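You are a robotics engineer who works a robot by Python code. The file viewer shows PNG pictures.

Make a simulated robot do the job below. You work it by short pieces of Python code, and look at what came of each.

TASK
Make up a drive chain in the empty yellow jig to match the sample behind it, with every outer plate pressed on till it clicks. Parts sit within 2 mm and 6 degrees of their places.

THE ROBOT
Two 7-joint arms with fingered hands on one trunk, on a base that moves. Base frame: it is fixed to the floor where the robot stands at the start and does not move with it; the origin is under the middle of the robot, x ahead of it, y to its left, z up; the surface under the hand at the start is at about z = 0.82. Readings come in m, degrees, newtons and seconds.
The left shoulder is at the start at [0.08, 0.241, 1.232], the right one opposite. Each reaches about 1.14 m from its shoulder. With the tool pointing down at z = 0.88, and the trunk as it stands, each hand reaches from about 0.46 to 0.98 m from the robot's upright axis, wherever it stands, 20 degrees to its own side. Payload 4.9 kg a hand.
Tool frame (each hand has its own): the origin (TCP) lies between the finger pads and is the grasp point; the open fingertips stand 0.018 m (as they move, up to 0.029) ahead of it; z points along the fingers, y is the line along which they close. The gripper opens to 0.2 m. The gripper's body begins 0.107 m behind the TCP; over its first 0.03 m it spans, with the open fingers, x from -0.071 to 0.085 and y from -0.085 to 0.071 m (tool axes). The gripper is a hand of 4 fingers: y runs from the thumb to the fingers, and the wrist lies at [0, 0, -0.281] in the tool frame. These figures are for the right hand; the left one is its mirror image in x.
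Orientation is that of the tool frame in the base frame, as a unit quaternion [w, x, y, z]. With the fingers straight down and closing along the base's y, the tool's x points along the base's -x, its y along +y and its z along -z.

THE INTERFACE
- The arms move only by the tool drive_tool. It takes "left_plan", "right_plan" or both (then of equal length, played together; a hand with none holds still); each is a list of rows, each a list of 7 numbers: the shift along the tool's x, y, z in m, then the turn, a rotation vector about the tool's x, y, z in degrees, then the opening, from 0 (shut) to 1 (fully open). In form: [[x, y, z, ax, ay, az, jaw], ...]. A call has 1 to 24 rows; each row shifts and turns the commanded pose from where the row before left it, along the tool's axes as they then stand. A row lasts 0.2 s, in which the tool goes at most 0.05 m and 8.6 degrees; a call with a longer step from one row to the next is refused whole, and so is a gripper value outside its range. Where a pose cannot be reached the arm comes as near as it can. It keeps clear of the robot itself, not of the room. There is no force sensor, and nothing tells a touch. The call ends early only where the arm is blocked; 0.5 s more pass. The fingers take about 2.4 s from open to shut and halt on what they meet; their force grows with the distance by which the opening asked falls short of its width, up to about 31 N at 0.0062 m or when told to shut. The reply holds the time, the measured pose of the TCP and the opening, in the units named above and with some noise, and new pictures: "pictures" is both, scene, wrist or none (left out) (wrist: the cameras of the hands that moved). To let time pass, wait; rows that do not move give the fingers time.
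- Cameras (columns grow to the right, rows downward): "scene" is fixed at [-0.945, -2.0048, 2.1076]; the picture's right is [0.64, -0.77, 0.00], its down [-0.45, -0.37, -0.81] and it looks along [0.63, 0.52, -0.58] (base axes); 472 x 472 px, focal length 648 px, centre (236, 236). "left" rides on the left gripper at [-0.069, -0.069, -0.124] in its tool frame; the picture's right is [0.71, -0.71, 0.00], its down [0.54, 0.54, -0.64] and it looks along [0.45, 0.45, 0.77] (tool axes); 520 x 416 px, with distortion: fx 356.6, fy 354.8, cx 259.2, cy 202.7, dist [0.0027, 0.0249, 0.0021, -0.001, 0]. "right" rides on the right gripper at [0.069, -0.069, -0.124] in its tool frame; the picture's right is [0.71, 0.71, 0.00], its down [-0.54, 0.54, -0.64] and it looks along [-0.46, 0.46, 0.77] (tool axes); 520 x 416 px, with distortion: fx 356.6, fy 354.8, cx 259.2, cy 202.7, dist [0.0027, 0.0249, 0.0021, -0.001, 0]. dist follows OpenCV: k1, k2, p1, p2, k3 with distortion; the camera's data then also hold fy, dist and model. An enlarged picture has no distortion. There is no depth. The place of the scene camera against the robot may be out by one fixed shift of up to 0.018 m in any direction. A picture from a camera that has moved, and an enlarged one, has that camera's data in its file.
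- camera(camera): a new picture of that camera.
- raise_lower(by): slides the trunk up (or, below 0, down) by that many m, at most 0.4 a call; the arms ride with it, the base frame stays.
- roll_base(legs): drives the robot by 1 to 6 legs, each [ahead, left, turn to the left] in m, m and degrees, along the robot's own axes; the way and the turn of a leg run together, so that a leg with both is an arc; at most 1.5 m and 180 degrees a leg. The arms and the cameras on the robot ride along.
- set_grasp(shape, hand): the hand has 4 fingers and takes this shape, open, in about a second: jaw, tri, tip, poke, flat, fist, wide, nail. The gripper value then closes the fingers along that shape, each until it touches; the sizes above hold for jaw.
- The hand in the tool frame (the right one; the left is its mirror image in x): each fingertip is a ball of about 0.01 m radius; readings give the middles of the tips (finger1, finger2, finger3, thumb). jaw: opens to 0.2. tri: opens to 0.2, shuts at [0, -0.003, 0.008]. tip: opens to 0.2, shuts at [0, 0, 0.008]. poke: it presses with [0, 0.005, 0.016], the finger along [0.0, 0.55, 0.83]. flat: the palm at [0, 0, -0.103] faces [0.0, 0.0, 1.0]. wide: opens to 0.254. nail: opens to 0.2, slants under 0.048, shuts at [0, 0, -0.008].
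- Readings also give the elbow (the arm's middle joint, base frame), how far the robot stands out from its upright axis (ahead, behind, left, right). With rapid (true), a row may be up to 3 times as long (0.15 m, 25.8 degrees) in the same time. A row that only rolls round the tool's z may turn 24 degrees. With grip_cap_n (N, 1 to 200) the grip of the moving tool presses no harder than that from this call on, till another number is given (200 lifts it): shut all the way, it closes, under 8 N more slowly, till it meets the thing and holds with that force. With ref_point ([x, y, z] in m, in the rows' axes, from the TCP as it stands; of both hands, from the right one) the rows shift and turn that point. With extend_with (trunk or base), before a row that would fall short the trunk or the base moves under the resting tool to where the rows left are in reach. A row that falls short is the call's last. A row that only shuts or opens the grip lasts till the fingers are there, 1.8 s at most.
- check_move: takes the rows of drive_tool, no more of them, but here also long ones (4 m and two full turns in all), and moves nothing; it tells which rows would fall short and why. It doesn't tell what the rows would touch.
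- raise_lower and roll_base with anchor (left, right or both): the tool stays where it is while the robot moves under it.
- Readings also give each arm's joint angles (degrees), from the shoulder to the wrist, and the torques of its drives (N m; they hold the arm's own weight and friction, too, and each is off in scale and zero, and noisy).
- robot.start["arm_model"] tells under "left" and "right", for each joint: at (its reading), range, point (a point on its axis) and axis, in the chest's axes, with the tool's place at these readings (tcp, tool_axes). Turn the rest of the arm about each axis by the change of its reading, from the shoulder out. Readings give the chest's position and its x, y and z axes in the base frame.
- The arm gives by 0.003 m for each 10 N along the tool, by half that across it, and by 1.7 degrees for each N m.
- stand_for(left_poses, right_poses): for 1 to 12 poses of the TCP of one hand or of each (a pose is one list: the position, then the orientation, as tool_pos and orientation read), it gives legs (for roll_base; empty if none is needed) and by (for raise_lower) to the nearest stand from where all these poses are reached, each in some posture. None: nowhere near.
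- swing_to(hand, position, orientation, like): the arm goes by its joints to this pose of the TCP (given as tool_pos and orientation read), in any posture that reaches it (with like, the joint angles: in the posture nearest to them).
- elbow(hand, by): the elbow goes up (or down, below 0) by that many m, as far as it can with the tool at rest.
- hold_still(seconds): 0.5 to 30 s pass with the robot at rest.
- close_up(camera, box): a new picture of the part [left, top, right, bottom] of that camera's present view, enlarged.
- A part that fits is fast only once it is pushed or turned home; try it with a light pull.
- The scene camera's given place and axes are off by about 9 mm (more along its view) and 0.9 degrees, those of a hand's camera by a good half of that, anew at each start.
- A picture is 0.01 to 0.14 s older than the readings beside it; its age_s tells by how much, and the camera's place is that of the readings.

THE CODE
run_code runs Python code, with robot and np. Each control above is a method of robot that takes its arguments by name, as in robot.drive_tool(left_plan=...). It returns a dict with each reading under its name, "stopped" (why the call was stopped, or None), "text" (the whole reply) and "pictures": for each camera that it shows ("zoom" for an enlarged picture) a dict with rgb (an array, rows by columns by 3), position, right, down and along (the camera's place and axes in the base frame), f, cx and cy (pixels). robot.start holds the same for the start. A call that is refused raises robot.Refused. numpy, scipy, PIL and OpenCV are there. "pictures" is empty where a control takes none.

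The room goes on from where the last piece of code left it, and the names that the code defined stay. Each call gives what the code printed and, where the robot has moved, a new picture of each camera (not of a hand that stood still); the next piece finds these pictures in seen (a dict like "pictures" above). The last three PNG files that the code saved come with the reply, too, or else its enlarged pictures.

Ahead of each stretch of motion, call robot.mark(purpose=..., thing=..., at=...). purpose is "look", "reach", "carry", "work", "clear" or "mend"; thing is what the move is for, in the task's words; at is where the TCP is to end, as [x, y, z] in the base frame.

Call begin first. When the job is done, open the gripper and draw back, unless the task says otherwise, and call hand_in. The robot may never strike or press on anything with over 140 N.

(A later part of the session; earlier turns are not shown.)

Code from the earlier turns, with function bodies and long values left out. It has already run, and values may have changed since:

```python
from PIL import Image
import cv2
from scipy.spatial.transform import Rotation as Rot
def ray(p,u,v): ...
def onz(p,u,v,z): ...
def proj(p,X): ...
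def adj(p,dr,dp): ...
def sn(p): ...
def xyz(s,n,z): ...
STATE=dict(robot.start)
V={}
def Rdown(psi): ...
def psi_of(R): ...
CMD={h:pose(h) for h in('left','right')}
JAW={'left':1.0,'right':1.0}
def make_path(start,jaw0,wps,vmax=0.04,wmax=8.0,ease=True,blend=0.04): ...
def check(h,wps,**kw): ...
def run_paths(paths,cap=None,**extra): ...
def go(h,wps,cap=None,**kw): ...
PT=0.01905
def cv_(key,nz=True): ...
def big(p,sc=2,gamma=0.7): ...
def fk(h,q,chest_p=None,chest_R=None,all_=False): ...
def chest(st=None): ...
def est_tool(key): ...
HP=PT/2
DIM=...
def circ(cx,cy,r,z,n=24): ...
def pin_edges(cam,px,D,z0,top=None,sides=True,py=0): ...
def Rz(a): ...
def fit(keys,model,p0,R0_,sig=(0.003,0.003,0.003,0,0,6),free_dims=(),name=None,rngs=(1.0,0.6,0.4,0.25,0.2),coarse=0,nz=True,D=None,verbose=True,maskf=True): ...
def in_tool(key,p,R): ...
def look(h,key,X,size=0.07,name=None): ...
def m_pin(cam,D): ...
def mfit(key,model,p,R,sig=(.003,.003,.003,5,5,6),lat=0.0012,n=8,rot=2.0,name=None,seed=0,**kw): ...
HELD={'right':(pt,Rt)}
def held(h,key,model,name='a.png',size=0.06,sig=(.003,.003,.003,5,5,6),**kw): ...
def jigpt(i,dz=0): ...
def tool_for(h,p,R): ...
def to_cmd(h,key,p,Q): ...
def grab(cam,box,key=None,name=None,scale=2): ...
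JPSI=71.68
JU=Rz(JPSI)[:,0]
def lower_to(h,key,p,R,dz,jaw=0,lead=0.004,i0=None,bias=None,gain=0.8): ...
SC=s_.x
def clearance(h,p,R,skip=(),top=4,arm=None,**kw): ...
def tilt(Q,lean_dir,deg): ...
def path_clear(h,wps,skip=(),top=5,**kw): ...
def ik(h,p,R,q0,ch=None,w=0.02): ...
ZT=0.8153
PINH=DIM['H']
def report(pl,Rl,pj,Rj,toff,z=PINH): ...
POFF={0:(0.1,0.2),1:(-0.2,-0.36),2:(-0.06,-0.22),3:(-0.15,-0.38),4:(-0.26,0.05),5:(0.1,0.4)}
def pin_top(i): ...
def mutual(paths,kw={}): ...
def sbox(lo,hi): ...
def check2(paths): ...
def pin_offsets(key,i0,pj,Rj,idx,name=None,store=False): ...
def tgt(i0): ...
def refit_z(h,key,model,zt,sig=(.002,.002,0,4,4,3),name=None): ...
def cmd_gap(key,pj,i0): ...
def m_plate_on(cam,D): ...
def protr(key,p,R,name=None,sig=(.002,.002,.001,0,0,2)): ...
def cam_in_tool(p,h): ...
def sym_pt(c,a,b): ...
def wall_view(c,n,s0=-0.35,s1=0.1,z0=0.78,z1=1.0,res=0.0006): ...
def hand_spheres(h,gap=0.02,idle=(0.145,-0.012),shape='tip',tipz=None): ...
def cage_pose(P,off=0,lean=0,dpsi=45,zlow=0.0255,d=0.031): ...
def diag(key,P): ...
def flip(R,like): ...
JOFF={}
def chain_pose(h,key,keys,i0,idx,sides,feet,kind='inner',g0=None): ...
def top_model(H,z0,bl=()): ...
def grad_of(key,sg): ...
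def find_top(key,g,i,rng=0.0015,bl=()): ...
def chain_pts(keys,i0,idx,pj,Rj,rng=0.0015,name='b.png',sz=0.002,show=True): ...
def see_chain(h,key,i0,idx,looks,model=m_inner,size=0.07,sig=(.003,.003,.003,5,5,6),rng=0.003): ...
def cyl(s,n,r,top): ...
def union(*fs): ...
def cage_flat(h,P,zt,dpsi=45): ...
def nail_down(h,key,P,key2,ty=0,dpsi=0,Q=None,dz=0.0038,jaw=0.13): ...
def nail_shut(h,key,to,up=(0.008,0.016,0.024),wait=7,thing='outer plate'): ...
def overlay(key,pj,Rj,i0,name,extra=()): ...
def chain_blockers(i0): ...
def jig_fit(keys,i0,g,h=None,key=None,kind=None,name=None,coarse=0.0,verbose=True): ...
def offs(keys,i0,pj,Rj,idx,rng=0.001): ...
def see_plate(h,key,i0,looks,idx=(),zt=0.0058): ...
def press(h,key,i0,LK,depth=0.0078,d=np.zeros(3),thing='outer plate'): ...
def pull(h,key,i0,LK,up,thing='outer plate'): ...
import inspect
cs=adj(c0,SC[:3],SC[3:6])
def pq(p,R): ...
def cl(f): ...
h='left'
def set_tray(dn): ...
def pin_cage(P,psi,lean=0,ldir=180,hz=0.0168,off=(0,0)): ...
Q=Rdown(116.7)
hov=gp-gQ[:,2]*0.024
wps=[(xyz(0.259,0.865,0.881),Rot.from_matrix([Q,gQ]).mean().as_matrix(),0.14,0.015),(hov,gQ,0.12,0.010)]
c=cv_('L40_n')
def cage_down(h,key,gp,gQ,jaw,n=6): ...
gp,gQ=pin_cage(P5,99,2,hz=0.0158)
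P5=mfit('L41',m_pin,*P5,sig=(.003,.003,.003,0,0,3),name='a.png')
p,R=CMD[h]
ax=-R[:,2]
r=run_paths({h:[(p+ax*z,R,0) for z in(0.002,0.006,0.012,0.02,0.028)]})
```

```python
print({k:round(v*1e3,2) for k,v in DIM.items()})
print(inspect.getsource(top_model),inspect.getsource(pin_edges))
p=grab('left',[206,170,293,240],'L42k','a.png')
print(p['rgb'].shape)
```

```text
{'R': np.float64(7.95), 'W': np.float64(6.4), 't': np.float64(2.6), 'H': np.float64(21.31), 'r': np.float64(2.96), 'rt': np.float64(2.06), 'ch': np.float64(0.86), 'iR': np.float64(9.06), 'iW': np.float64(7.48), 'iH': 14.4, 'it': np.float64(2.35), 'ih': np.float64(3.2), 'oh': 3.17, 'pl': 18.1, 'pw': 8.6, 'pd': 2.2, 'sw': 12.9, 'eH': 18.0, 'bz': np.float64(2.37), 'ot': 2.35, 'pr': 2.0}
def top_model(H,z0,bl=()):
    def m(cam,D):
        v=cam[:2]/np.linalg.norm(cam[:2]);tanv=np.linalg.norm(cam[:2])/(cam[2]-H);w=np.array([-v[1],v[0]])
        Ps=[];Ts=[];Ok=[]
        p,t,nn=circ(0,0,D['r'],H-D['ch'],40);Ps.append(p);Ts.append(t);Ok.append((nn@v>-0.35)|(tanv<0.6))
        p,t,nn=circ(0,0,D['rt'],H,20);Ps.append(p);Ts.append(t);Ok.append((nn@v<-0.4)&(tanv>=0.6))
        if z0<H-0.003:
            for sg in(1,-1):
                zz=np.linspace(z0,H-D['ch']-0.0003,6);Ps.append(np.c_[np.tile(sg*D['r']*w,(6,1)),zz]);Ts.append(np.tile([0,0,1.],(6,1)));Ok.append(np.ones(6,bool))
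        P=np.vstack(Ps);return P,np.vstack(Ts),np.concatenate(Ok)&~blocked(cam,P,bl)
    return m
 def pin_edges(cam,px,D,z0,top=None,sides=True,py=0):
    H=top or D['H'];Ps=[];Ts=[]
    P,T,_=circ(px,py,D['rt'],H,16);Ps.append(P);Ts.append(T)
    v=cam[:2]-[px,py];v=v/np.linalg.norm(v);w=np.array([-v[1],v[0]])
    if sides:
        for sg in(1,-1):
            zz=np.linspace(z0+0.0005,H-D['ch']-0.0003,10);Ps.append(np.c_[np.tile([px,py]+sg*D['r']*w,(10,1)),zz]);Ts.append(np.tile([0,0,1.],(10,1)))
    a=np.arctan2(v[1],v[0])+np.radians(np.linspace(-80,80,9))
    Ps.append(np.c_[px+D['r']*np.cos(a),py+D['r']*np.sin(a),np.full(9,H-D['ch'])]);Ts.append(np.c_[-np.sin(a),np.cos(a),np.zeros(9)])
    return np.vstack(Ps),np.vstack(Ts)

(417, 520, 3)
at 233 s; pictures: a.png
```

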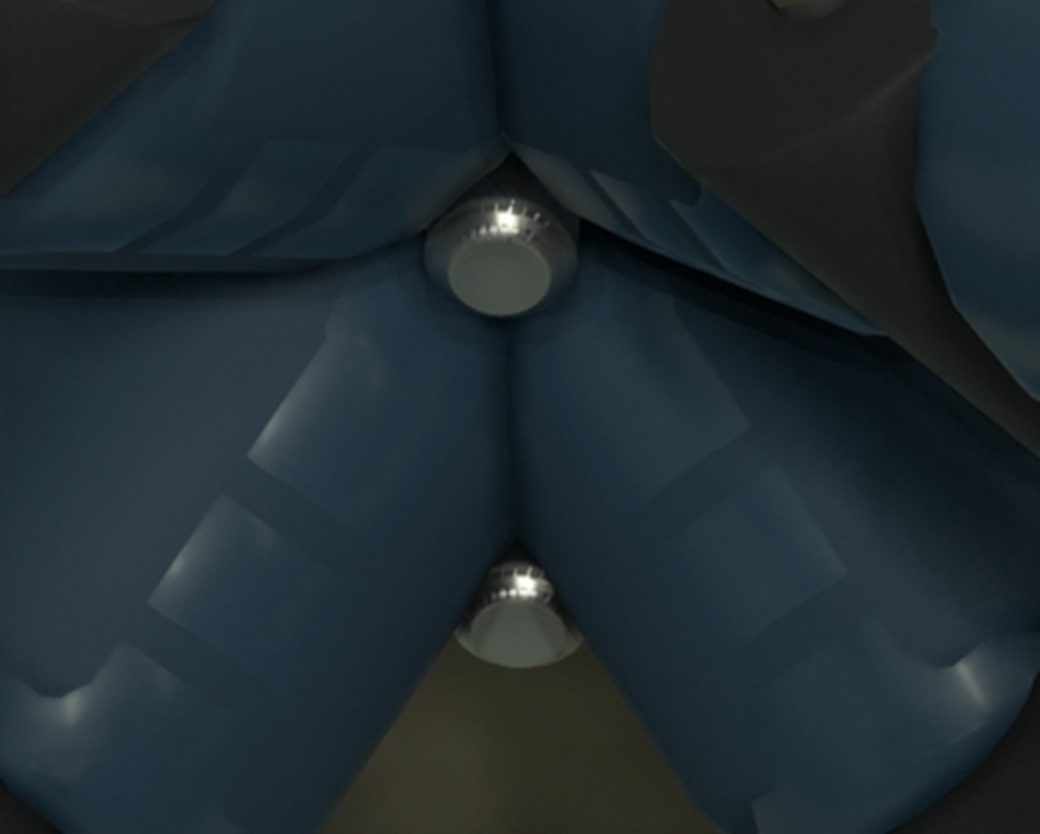

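```python
def m_tops(cam,D):
    Ps=[];Ts=[]
    for px in(-HP,HP):
        p,t,nn=circ(px,0,D['rt'],D['H'],28);Ps.append(p);Ts.append(t)
        p,t,nn=circ(px,0,D['r'],D['H']-D['ch'],36);v=cam[:2]-[px,0];v=v/np.linalg.norm(v);k=(nn@v>-0.6);Ps.append(p[k]);Ts.append(t[k])
    P=np.vstack(Ps);return P,np.vstack(Ts),np.ones(len(P),bool)
c=cv_('L42k');t,Qe=est_tool('L42k')
o,d=ray(c,499/2,278/2);dep=c['f']*2*2*DIM['r']/154;A=o+d*dep/(d@c['along']);print('near top in tool',np.round(Qe.T@(A-t)*1e3,2))
o,d=ray(c,518/2,633/2)
ts=np.linspace(0.12,0.2,8001);e=np.abs(np.linalg.norm(o+d*ts[:,None]-A,axis=1)-PT);m=ts>np.linalg.norm(A-o);B=o+d*ts[m][e[m].argmin()];print('far top in tool',np.round(Qe.T@(B-t)*1e3,2))
ex=(B-A)/PT;ez=np.array([0,0,1.]);ez=ez-ex*(ez@ex);ez/=np.linalg.norm(ez);R0=np.c_[ex,np.cross(ez,ex),ez];p0=(A+B)/2-ez*PINH
q=fit('L42k',m_tops,p0,R0,sig=(.002,.002,.003,6,6,4),rngs=(0.3,0.2,0.15),name='a.png',maskf=False);diag('L42k',q)
```

```text
near top in tool [-0.88  1.57  4.5 ]
far top in tool [12.93 14.69  4.98]
fit ['L42k'] sn [0.2698 0.88   0.845 ] psi 55.24 tilt [0.4 1.9] inl 69/89 sd [0.94 1.02 1.22 0.89 1.22 0.18] {}
in tool [ 7.85  8.11 27.72] hand axis in link axes [-10.31   1.07  16.18] yaw 43.6 up [-0.045  0.048 -0.998]
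at 233 s; pictures: a.png
```

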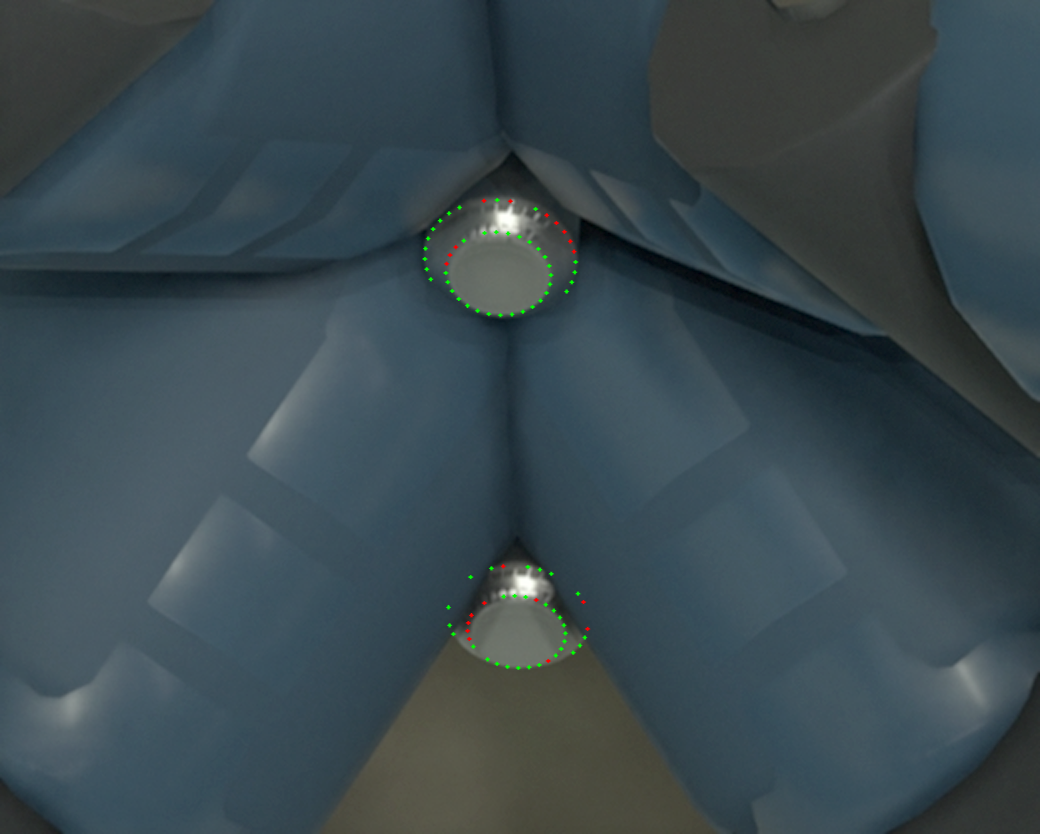

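```python
def fit_tops(h,key,name='a.png',zt=0.0052,box=(206,170,293,240),guess=None):
    grab(h,list(box),key);t,Qe=est_tool(key);pt,Rt=guess or HELD[h]
    q=fit(key,m_tops,t+Qe@pt,Qe@Rt,sig=(.002,.002,.002,4,4,4),rngs=(0.5,0.3,0.2,0.15),name=name,maskf=False,verbose=False)
    pt,Rt=in_tool(key,*q)
    if zt is not None:   # slide along the sight line to the known grip height
        top=pt+Rt@[-HP,0,PINH];co=Qe.T@(cv_(key)['position']-t);print('top z %.2f'%(top[2]*1e3),end=' ');pt=pt+(top-co)*((zt-top[2])/(top[2]-co[2]))
    print('tops',[np.round((pt+Rt@[sg*HP,0,PINH])*1e3,2) for sg in(-1,1)],'yaw %.1f'%np.degrees(np.arctan2(Rt[1,0],Rt[0,0])),'up',np.round(Rt[:,2],3))
    return pt,Rt
HELD[h]=in_tool('L42k',*q);HELD[h]=fit_tops(h,'L42m')
def arm_pts(h,p,R,shape='jaw',gap=0.02):
    qq,e=ik(h,p,R,np.array(STATE[h+'_joint angles'],float));_,_,pts=fk(h,qq,*chest(),all_=True);C,r=hand_spheres(h,gap=gap,shape=shape)
    w=p+R@[0,0,-0.281];u=np.linspace(0,1,10)[:,None]
    return np.vstack([C@R.T+p,pts[1]+(pts[3]-pts[1])*u,pts[3]+(w-pts[3])*u]),np.r_[r,np.full(10,0.075),np.linspace(0.075,0.055,10)],qq,e,pts[3]
def los(X,r,T):
    o=cs['position'];d=(T-o)/np.linalg.norm(T-o);v=X-o;return (np.linalg.norm(v-np.outer(v@d,d),axis=1)-r).min()
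R=CMD['right'][1]
for s,n,z in [(-0.454,0.541,0.99),(-0.52,0.54,0.99),(-0.52,0.6,1.0),(-0.52,0.54,1.1),(-0.52,0.5,1.16),(-0.55,0.6,1.1),(-0.5,0.62,1.08)]:
    X,r,qq,e,el=arm_pts('right',xyz(s,n,z),R,'nail');print((s,n,z),'los %.3f %.3f'%(los(X,r,jigpt(7.5,0.005)),los(X,r,jigpt(9.5,0.005))),np.round(qq),round(e,1),np.round(sn(el),2),clearance('right',xyz(s,n,z),R,shape='nail',top=2))
```

```text
top z 6.15 tops [array([-0.68,  1.77,  5.2 ]), array([13.1 , 14.92,  5.17])] yaw 43.7 up [-0.03   0.029 -0.999]
(-0.454, 0.541, 0.99) los -0.034 -0.045 [ 33.  87. -82. 115.  90. -98.  81.] 0.0 [-0.77  0.28  1.21] purple 123 jig pins 143
(-0.52, 0.54, 0.99) los -0.022 -0.035 [ 39.  87. -82. 114.  90. -98.  73.] 0.0 [-0.8   0.24  1.21] purple 124 jig pins 143
(-0.52, 0.6, 1.0) los -0.030 -0.043 [ 33.  88. -82. 103.  89. -98.  68.] 0.0 [-0.78  0.28  1.22] sample chain 120 sample 134
(-0.52, 0.54, 1.1) los -0.000 -0.015 [  38.   94.  -73.  110.   99. -104.   73.] 0.0 [-0.8   0.25  1.27] hub 232 purple 233
(-0.52, 0.5, 1.16) los 0.023 0.008 [  40.   97.  -66.  113.  106. -108.   76.] 0.0 [-0.8   0.23  1.3 ] axle 274 hub 286
(-0.55, 0.6, 1.1) los -0.001 -0.017 [  34.   94.  -74.   99.   96. -104.   64.] 0.0 [-0.78  0.27  1.27] sample chain 217 axle 220
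(-0.5, 0.62, 1.08) los -0.000 -0.015 [  29.   94.  -77.   98.   95. -102.   68.] 0.0 [-0.75  0.3   1.27] sample chain 193 sample 211
at 233 s; pictures: a.png
```

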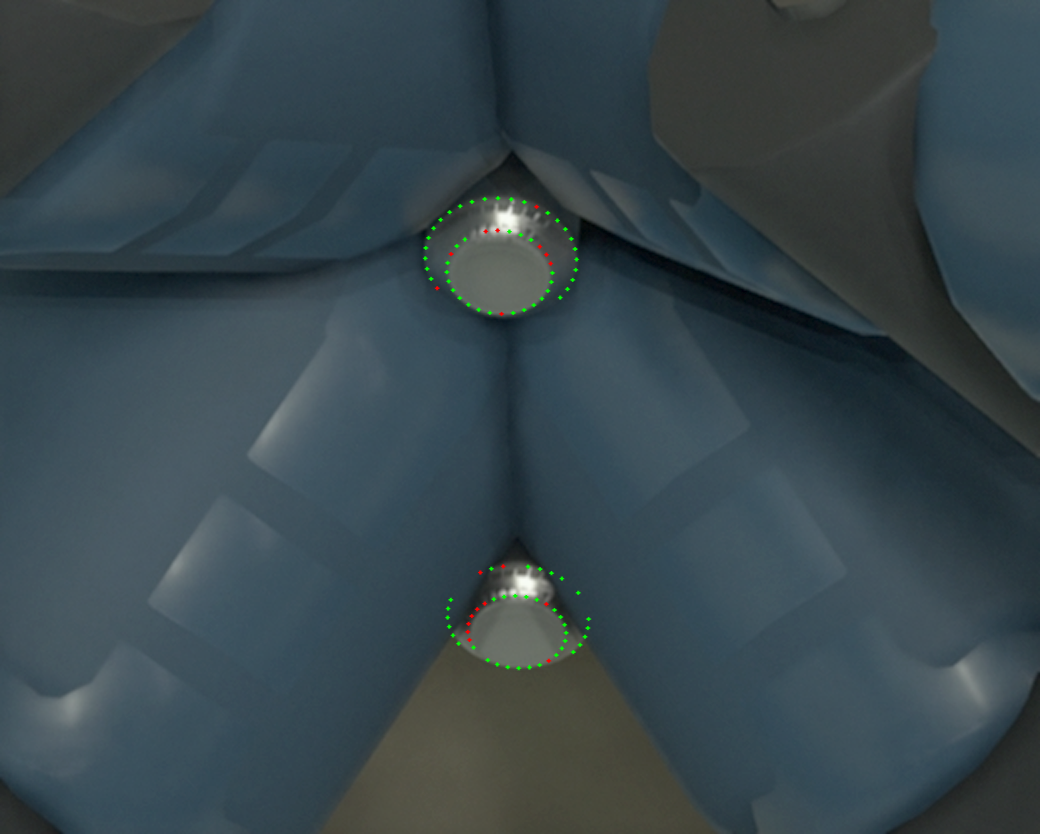

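```python
h='left';p,R=CMD[h]
Rl=Rz(JPSI+180);hp,hQ=tool_for(h,jigpt(7.5,0.013)+JOFF[h],Rl);print(np.round(sn(hp),4),psi_of(hQ),hQ[:,2])
wps=[(xyz(0.257,0.868,0.932),R,0,0.02),(xyz(0.13,0.76,0.95),Rdown(48),0),(xyz(-0.05,0.62,0.95),Rdown(-20),0),(hp+[0,0,0.04],hQ,0),(hp,hQ,0,0.015)]
pa={'left':make_path(CMD[h],JAW[h],wps),'right':make_path(CMD['right'],JAW['right'],[(xyz(-0.52,0.5,1.16),CMD['right'][1],0.15,0.025)])}
print(len(pa['left']),path_clear(h,wps,shape='jaw'),mutual(pa,{'left':dict(shape='jaw'),'right':dict(shape='nail')}));t=check2(pa);print(t)
```

```text
[-0.2026  0.5572  0.8641] -64.65589476047914 [-0.03937963  0.01450738 -0.9991189 ]
28 28 rows; wall 12 jig 12 jig pins 19 white 29 sample 79 0.11192138581918641
every row is in reach
left fingertips at the last pose, as now bent (base frame): [[0.461, -0.358, 0.857], [0.456, -0.373, 0.858], [0.471, -0.377, 0.857], [0.476, -0.363, 0.856]]
right fingertips at the last pose, as now bent (base frame): [[0.406, -0.54, 1.174], [0.329, -0.665, 1.169], [0.212, -0.759, 1.173], [0.291, -0.633, 1.168]]
at 233 s; pictures: scene
```

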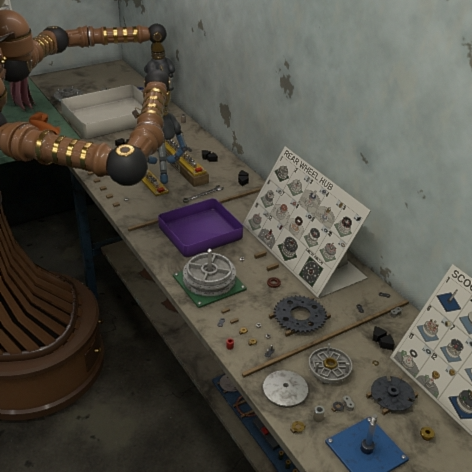

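```python
wps=[(xyz(0.255,0.864,0.934),tilt(Rdown(86),180,2),0,0.025),(xyz(0.13,0.76,0.95),Rdown(40),0),(xyz(-0.05,0.62,0.95),Rdown(-12),0),(hp+[0,0,0.036],Rz(13)@hQ,0),(hp,hQ,0,0.018)]
pa['left']=make_path(CMD[h],JAW[h],wps,vmax=0.045,wmax=8.4)
print(len(pa['left']),path_clear(h,wps,shape='jaw'));t=check2(pa);assert 'every row is in reach' in t
robot.mark(purpose='carry',thing='pin link',at=list(hp-[0,0,0.012]))
run_paths(pa)
def see_pin4(h,key,k,looks,zt=0.0052):
    HELD[h]=fit_tops(h,key,zt=zt);i0=2*k-0.5;t,Qe=est_tool(key);pl,Rl=t+Qe@HELD[h][0],Qe@HELD[h][1];keys=[]
    for n_,(i,sz) in enumerate(looks):
        keys.append(key+'kmqr'[n_]);look(h,keys[-1],jigpt(i,0.004)+JOFF.get(h,0),sz)
    pj,Rj=jig_fit(keys,i0,jigpt(i0,0.001)+JOFF.get(h,0),name='b.png',coarse=0.004);JOFF[h]=(pj-jigpt(i0,0.001))*[1,1,0]
    report(pl,Rl,pj,Rj,np.zeros(3),z=0);print('tops',np.round(Rj.T@(pl+Rl[:,2]*PINH-pj)*1e3,2),'tilt',np.round(np.degrees(np.arcsin(Rl[2,:2])),1),'offset',cmd_gap(key,pj,i0))
    return pl,Rl,pj,Rj
pl,Rl,pj,Rj=see_pin4(h,'L43',4,[(10.3,0.08),(5.0,0.08)])
```

```text
23 24 rows; wall 12 jig 12 jig pins 19 white 29 sample 79
left t 237.5 sn [-0.2048  0.5566  0.863 ] err mm [-1.3 -1.8 -1.1] deg [ 0.04 -0.23  0.05] gap 0.009 j [56.5, 80.4, -97.7, 131.8, 79.7, -90.5, -35.8]
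right t 237.5 sn [-0.5214  0.4967  1.1611] err mm [-3.5 -0.3  1.1] deg [ 0.03 -0.04 -0.08] gap 0.0299 j [42.3, 103.6, -70.6, 114.2, 109.5, -101.1, 74.7]
top z 5.65 tops [array([-0.68,  2.04,  5.2 ]), array([13.28, 14.99,  5.62])] yaw 42.9 up [ 0.005  0.027 -1.   ]
score 0.17 fit ['L43m', 'L43k'] sn [-0.2133  0.5546  0.8257] psi 71.90 tilt [0. 0.] inl 114/130 sd [0.04 0.08 0.2  0.03] {}
held minus target mm [-0.57  1.55 10.89] yaw 0.51
tops [-1.15  1.08 32.19] tilt [-1.6 -1.2] offset [-4.08  3.22 -1.86]
at 237 s; pictures: scene, right, left, a.png, b.png
```

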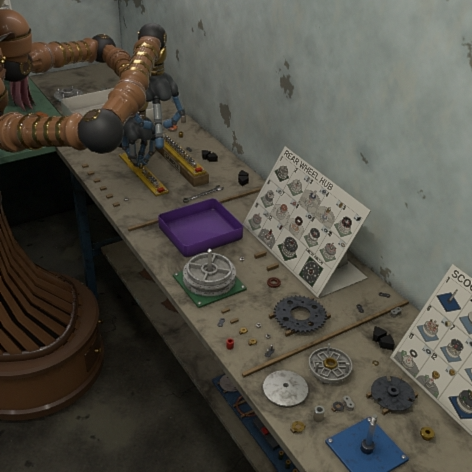

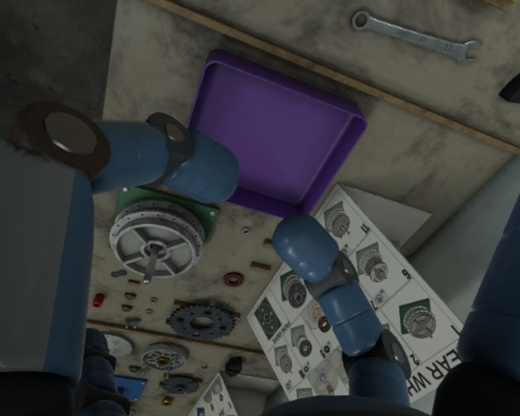

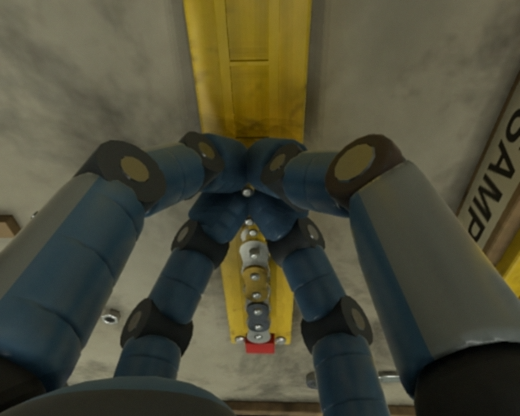

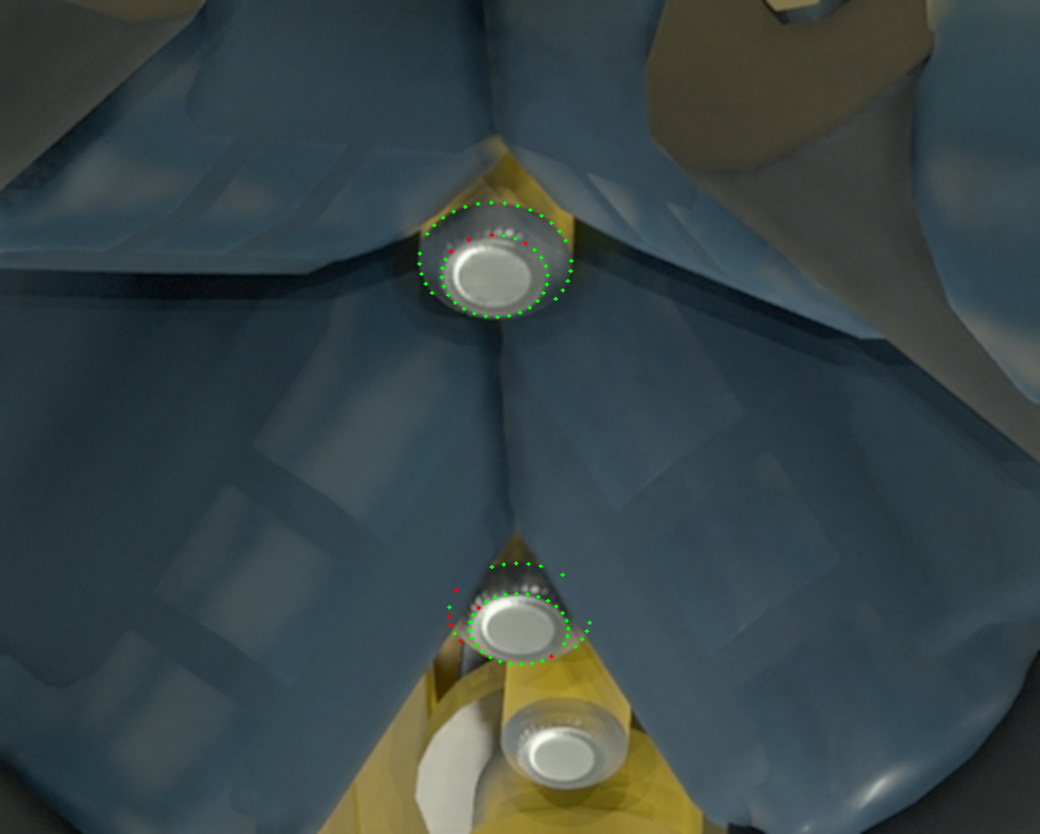

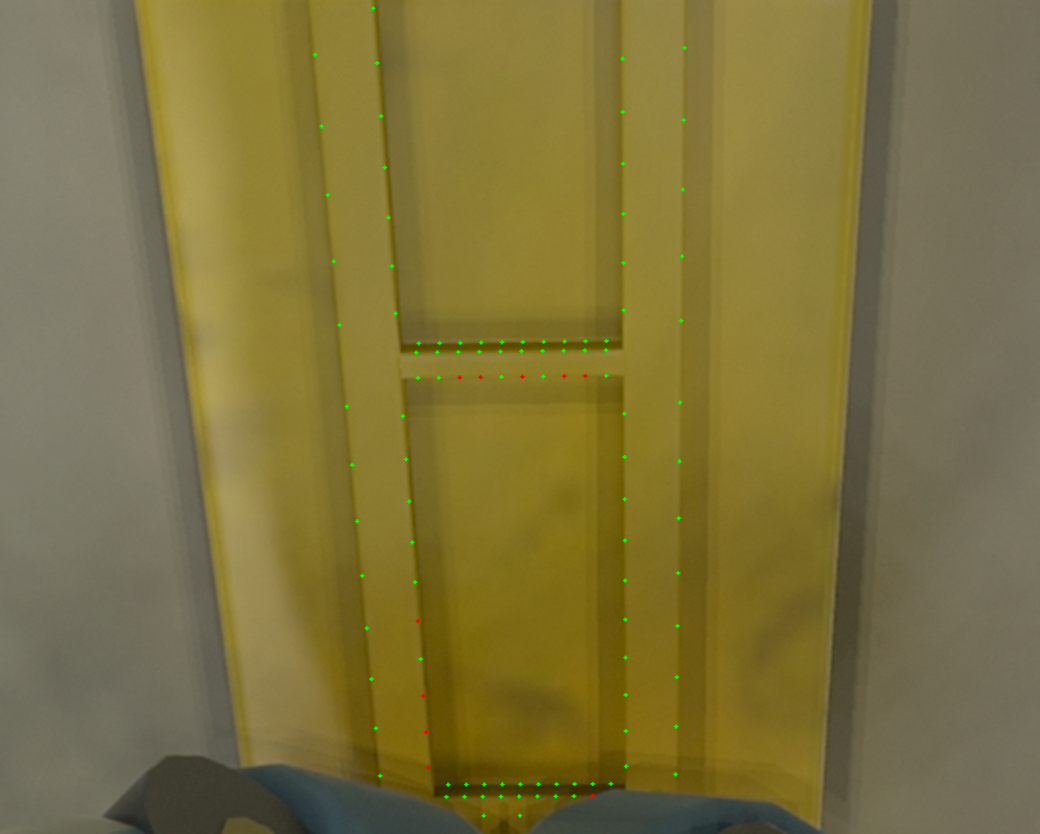

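```python
u,v=proj(cs,jigpt(7.5,0.012))[0];print(u,v)
p=grab('scene',[int(u-20),int(v-20),int(u+20),int(v+20)],'S_p4');print(p['f'],p['rgb'].shape)
im=big(p);Image.fromarray(im).save('a.png')
o=offs(['L43m'],7.5,pj,Rj,range(7),rng=0.0015)
Image.fromarray(big(V['L43m'])).save('b.png')
```

```text
140.36237283875897 166.7494942428337
7651.2 (472, 472, 3)
L43m {4: (-0.13, 0.41), 5: (0.57, 0.16), 6: (0.21, 0.15)}
at 237 s; pictures: a.png, b.png
```

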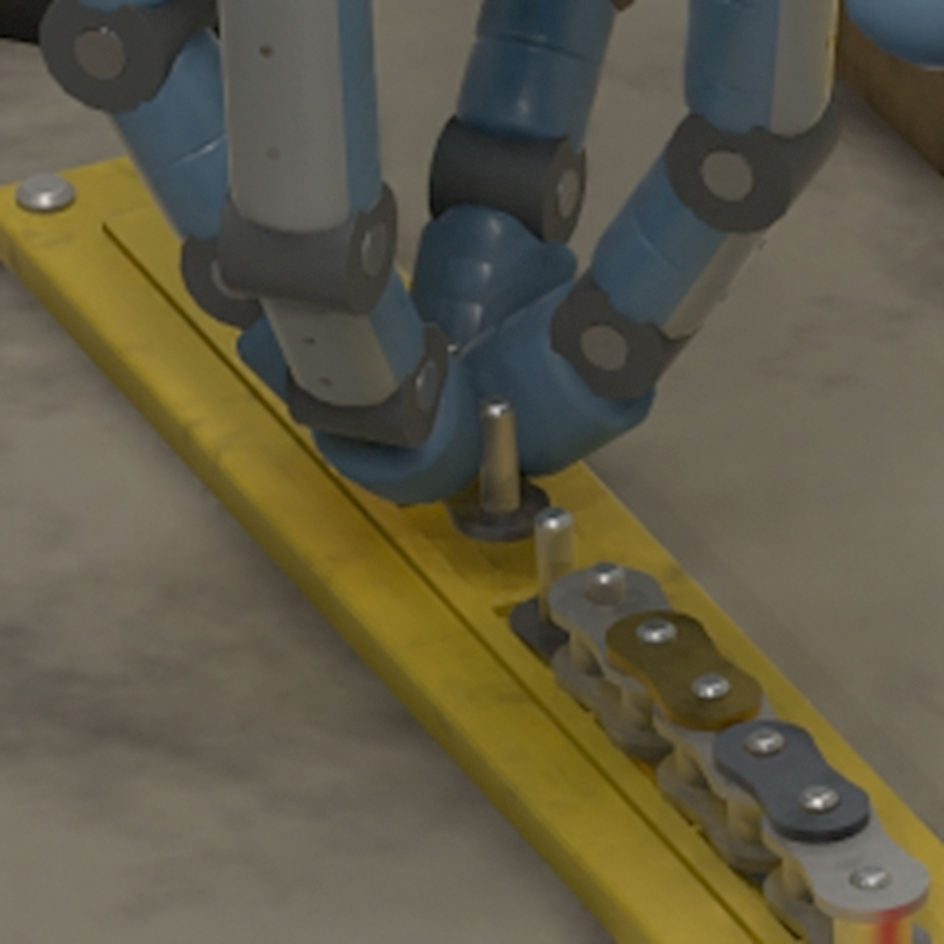

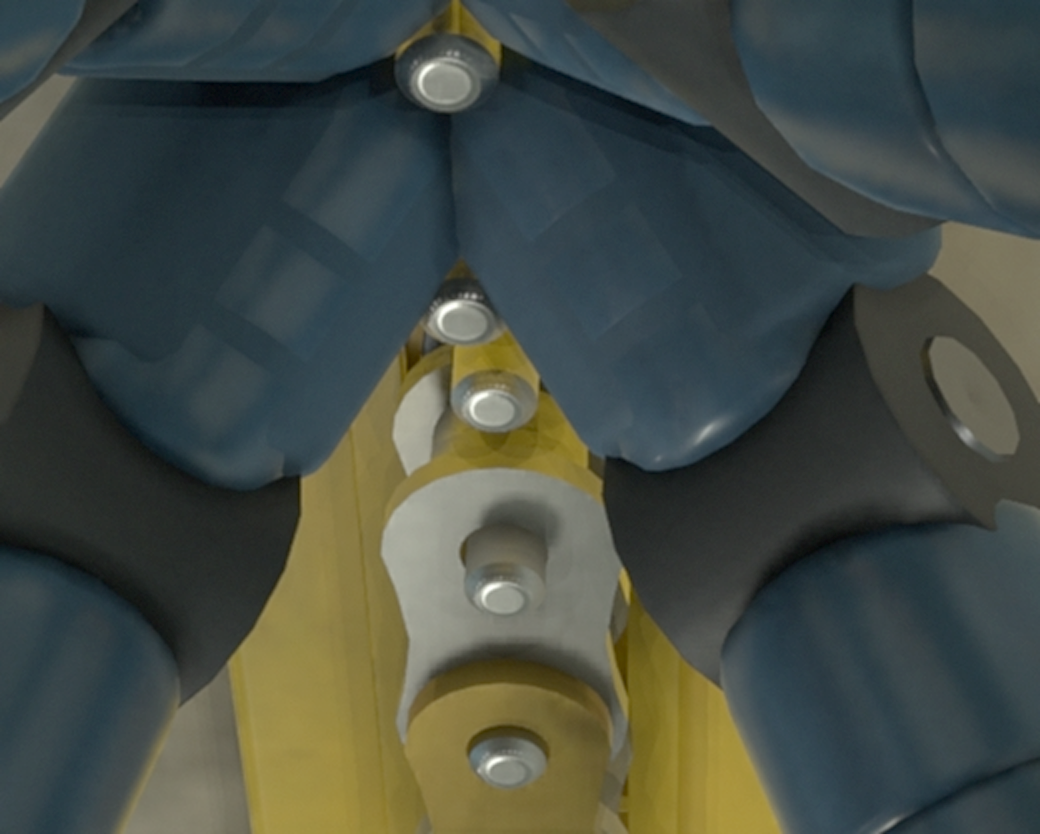

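```python
def scene_link(key,pl,Rl,pj,Rj,i0,picks,name='a.png',ctr=None):
    """overlay in the scene zoom; picks: {pin index:(u,v) in display px} fix the local image shift"""
    c=dict(adj(V[key],SC[:3],SC[3:6]));top=lambda i:pj+Rj@np.r_[(i-i0)*PT+POFF.get(i,(0,0))[0]*1e-3,POFF.get(i,(0,0))[1]*1e-3,pin_top(i)]
    d=np.array([np.array(uv)/2-proj(c,top(i))[0] for i,uv in picks.items()]);print('shift',np.round(d,1).tolist());m=d.mean(0);c['cx']+=m[0];c['cy']+=m[1]
    sc=4;im=cv2.resize(V[key]['rgb'],None,fx=sc,fy=sc,interpolation=cv2.INTER_CUBIC);im=np.ascontiguousarray((255*(im/255.)**0.7).astype(np.uint8))
    def dots(X,col):
        for u,v in proj(c,X): cv2.circle(im,(int((u*sc-.5)*16),int((v*sc-.5)*16)),20,col,-1,cv2.LINE_AA,4)
    P,T,ok=m_pin(Rl.T@(c['position']-pl),DIM);dots(P[ok]@Rl.T+pl,(0,255,0))
    k=int(i0-2+0.5)//2;p2=pj+Rj@np.r_[-2*PT+POFF[2*k][0]*1e-3,POFF[2*k][1]*1e-3,0];P,T,ok=m_pin(Rj.T@(c['position']-p2),DIM);dots(P[ok]@Rj.T+p2,(255,0,255))
    u,v=(proj(c,pj+[0,0,0.012]-JU*0.015)[0]*sc).astype(int);Image.fromarray(im[max(v-420,0):v+420,max(u-420,0):u+420]).save(name);return c
c=scene_link('S_p4',pl,Rl,pj,Rj,7.5,{6:(553,515),4:(655,629),3:(709,684),2:(763,739),1:(817,797)})
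```

```text
shift [[18.6, 0.2], [17.7, 1.2], [17.7, 0.7], [17.5, 0.9], [18.1, 0.9]]
at 237 s; pictures: a.png
```

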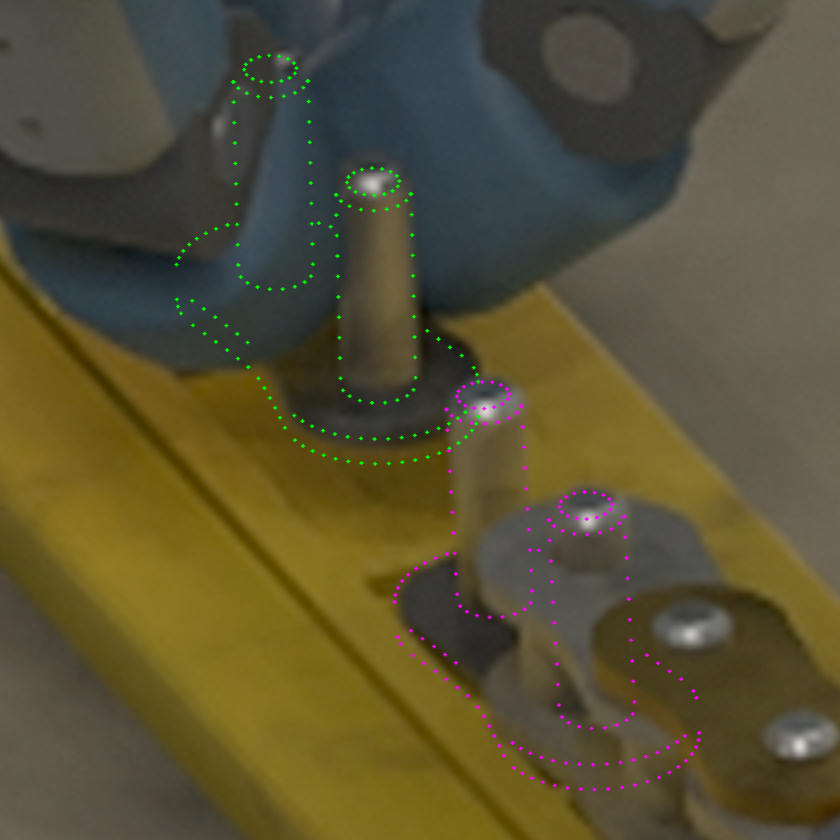

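```python
UP={'left':np.array([-0.03,0.029,-0.999])}
_ft=fit_tops
def tops_up(h,key,zt,name='a.png'):
    pt,Rt=_ft(h,key,name=name,zt=zt);A=pt+Rt@[-HP,0,PINH];ez=UP[h]/np.linalg.norm(UP[h]);ex=Rt[:,0]-ez*(Rt[:,0]@ez);ex/=np.linalg.norm(ex)
    Rt=np.c_[ex,np.cross(ez,ex),ez];return A-Rt@[-HP,0,PINH],Rt
def see_pin4(h,key,k,looks,zt):
    HELD[h]=tops_up(h,key,zt);i0=2*k-0.5;t,Qe=est_tool(key);pl,Rl=t+Qe@HELD[h][0],Qe@HELD[h][1];keys=[]
    for n_,(i,sz) in enumerate(looks):
        keys.append(key+'kmqr'[n_]);look(h,keys[-1],jigpt(i,0.004)+JOFF.get(h,0),sz)
    pj,Rj=jig_fit(keys,i0,jigpt(i0,0.001)+JOFF.get(h,0),name='b.png',coarse=0.004);JOFF[h]=(pj-jigpt(i0,0.001))*[1,1,0]
    report(pl,Rl,pj,Rj,np.zeros(3),z=0);print('tilt',np.round(np.degrees(np.arcsin(Rl[2,:2])),1),'offset',cmd_gap(key,pj,i0))
    return pl,Rl,pj,Rj
pl,Rl,pj,Rj=see_pin4(h,'L43',4,[(10.3,0.08),(5.0,0.08)],0.0044)
c=scene_link('S_p4',pl,Rl,pj,Rj,7.5,{6:(553,515),4:(655,629),3:(709,684),2:(763,739),1:(817,797)},'c.png')
r=lower_to(h,'L43',pj,Rj@Rz(180),0.0042)
pl,Rl,pj,Rj=see_pin4(h,'L44',4,[(10.3,0.08),(5.0,0.08)],0.0044)
u,v=proj(cs,jigpt(7.5,0.012))[0];p=grab('scene',[int(u-20),int(v-20),int(u+20),int(v+20)],'S_p4b')
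c=scene_link('S_p4b',pl,Rl,pj,Rj,7.5,{6:(553,515),4:(655,629),3:(709,684),2:(763,739),1:(817,797)},'b.png')
```

```text
top z 5.63 tops [array([-1.11,  1.58,  4.4 ]), array([12.85, 14.53,  4.83])] yaw 42.9 up [ 0.007  0.026 -1.   ]
score 0.17 fit ['L43m', 'L43k'] sn [-0.2133  0.5546  0.8257] psi 71.88 tilt [0. 0.] inl 119/134 sd [0.05 0.08 0.2  0.03] {}
held minus target mm [-0.48  0.92 11.89] yaw 0.53
tilt [-0.1  0.2] offset [-4.09  3.23 -1.88]
shift [[18.7, 0.3], [17.8, 1.2], [17.8, 0.8], [17.6, 0.9], [18.3, 1.0]]
left t 238.4 sn [-0.2039  0.5591  0.8568] err mm [ 0.2 -2.   0.4] deg [-0.15 -0.03  0.07] gap 0.0093 j [57.0, 79.9, -98.3, 131.5, 79.1, -89.8, -37.0]
top z 5.16 tops [array([-1.2,  1.7,  4.4]), array([12.94, 14.46,  4.63])] yaw 42.0 up [-0.011  0.029 -1.   ]
score 0.15 fit ['L44m', 'L44k'] sn [-0.2138  0.5553  0.8256] psi 71.88 tilt [0. 0.] inl 108/144 sd [0.08 0.1  0.32 0.03] {}
held minus target mm [ 0.19 -0.1   5.8 ] yaw 0.95
tilt [ 0.4 -0.1] offset [-3.69  3.38 -0.37]
shift [[16.0, -0.1], [15.1, 0.9], [15.1, 0.4], [14.9, 0.5], [15.5, 0.6]]
at 238 s; pictures: scene, left, c.png, a.png, b.png
```

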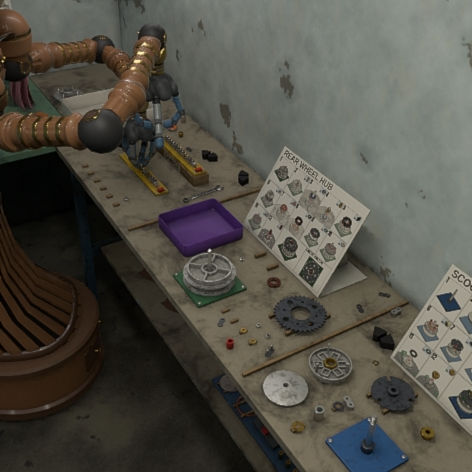

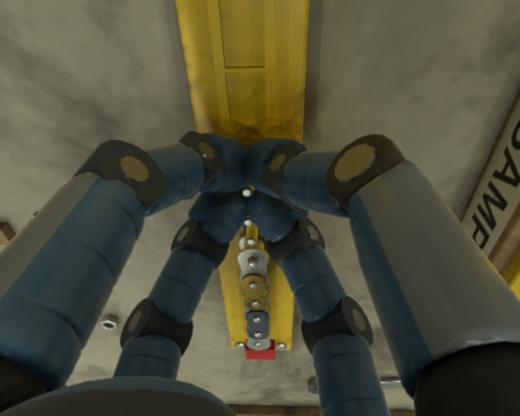

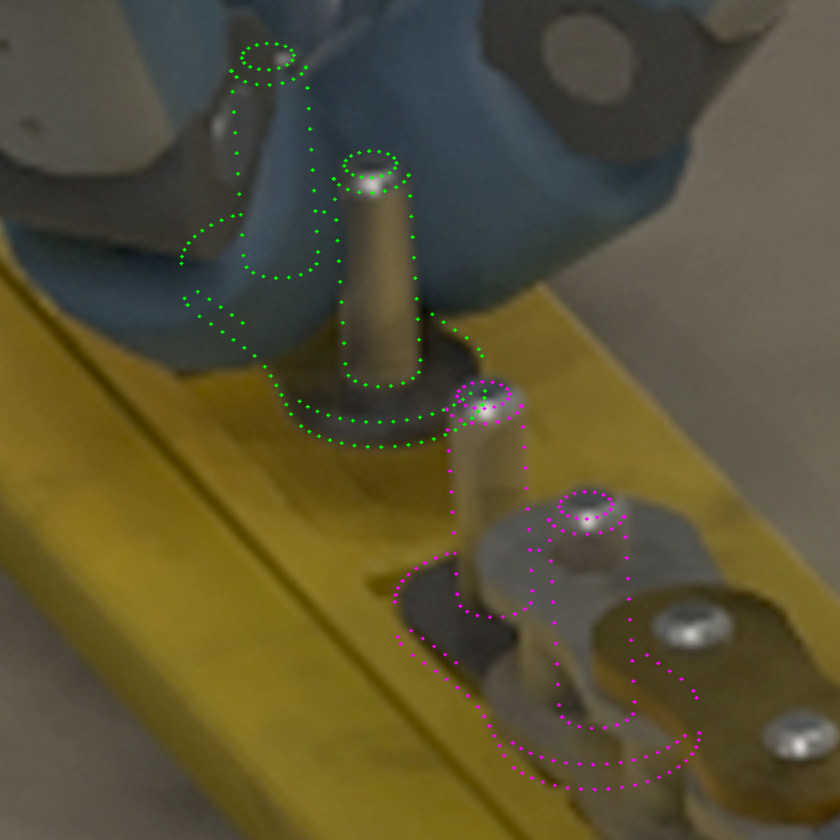

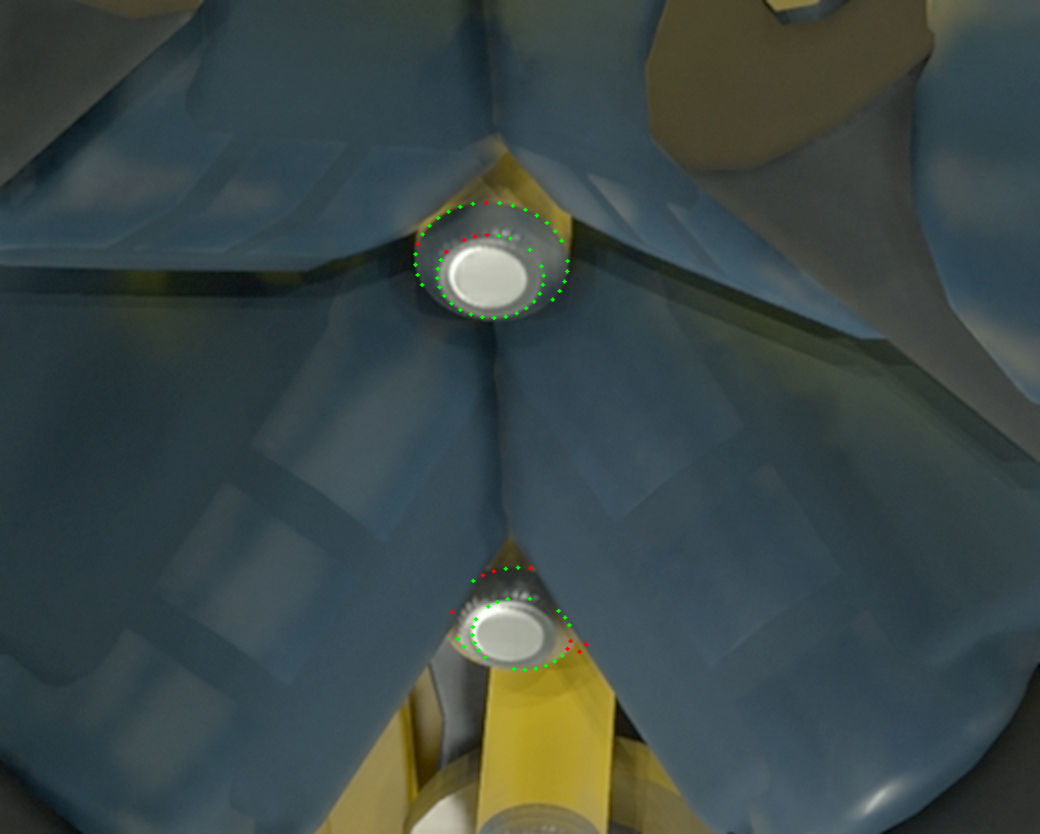

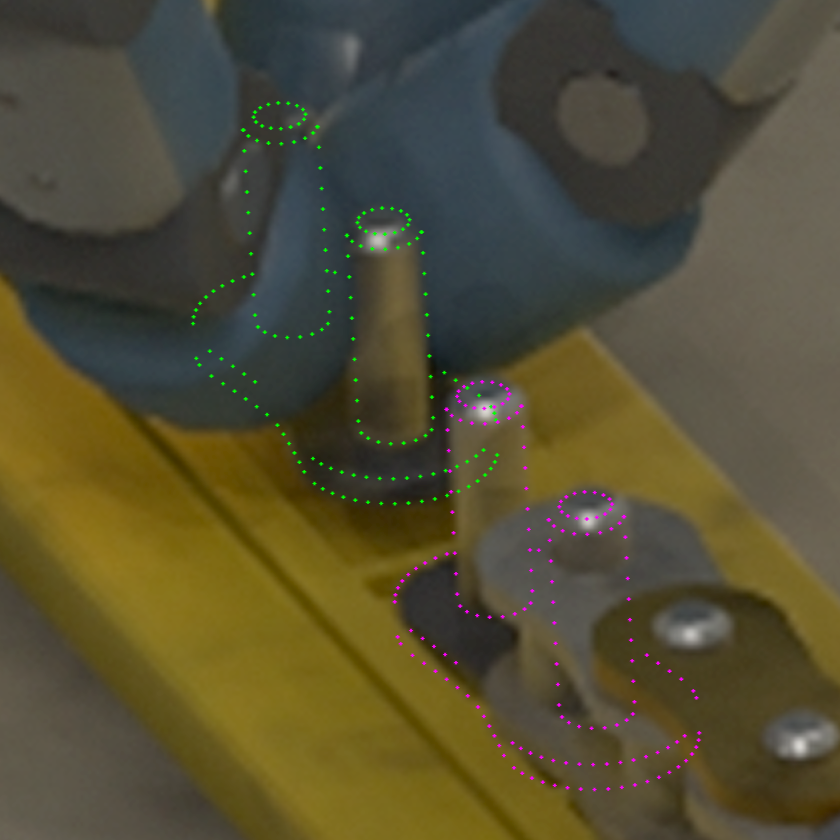

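```python
p,R=CMD[h];d=xyz(-0.00015,0,-0.0056)
r=run_paths({h:[(p+d*k,R,0) for k in(0.35,0.7,1)]});print(r[h+'_fingertips'])
pl,Rl,pj,Rj=see_pin4(h,'L45',4,[(10.3,0.08),(5.0,0.08)],0.0044)
p_=grab('scene',[int(u-20),int(v-20),int(u+20),int(v+20)],'S_p4c')
c=scene_link('S_p4c',pl,Rl,pj,Rj,7.5,{6:(553,515),4:(655,629),3:(709,684),2:(763,739),1:(817,797)},'b.png')
```

```text
left t 239.4 sn [-0.2032  0.5577  0.8524] err mm [-0.9 -0.7  1.6] deg [-0.31 -0.07  0.08] gap 0.0094 j [57.2, 79.5, -98.9, 131.4, 78.4, -89.6, -37.2]
[[-0.0113, 0.0002, 0.0062], [0.0001, 0.011, 0.0056], [0.0109, -0.0005, 0.0064], [0.0001, -0.0114, 0.0063]]
top z 4.69 tops [array([-1.19,  1.49,  4.4 ]), array([12.92, 14.29,  4.21])] yaw 42.2 up [-0.006 -0.008 -1.   ]
score 0.13 fit ['L45m', 'L45k'] sn [-0.2138  0.5555  0.824 ] psi 72.13 tilt [0. 0.] inl 103/128 sd [0.06 0.1  0.3  0.02] {}
held minus target mm [1.16 0.07 1.87] yaw 0.74
tilt [ 0.4 -0.1] offset [-2.72  3.02  1.32]
shift [[14.8, -4.3], [13.5, -3.3], [13.2, -3.6], [12.8, -3.4], [13.2, -3.3]]
at 239 s; pictures: scene, left, a.png, b.png
```

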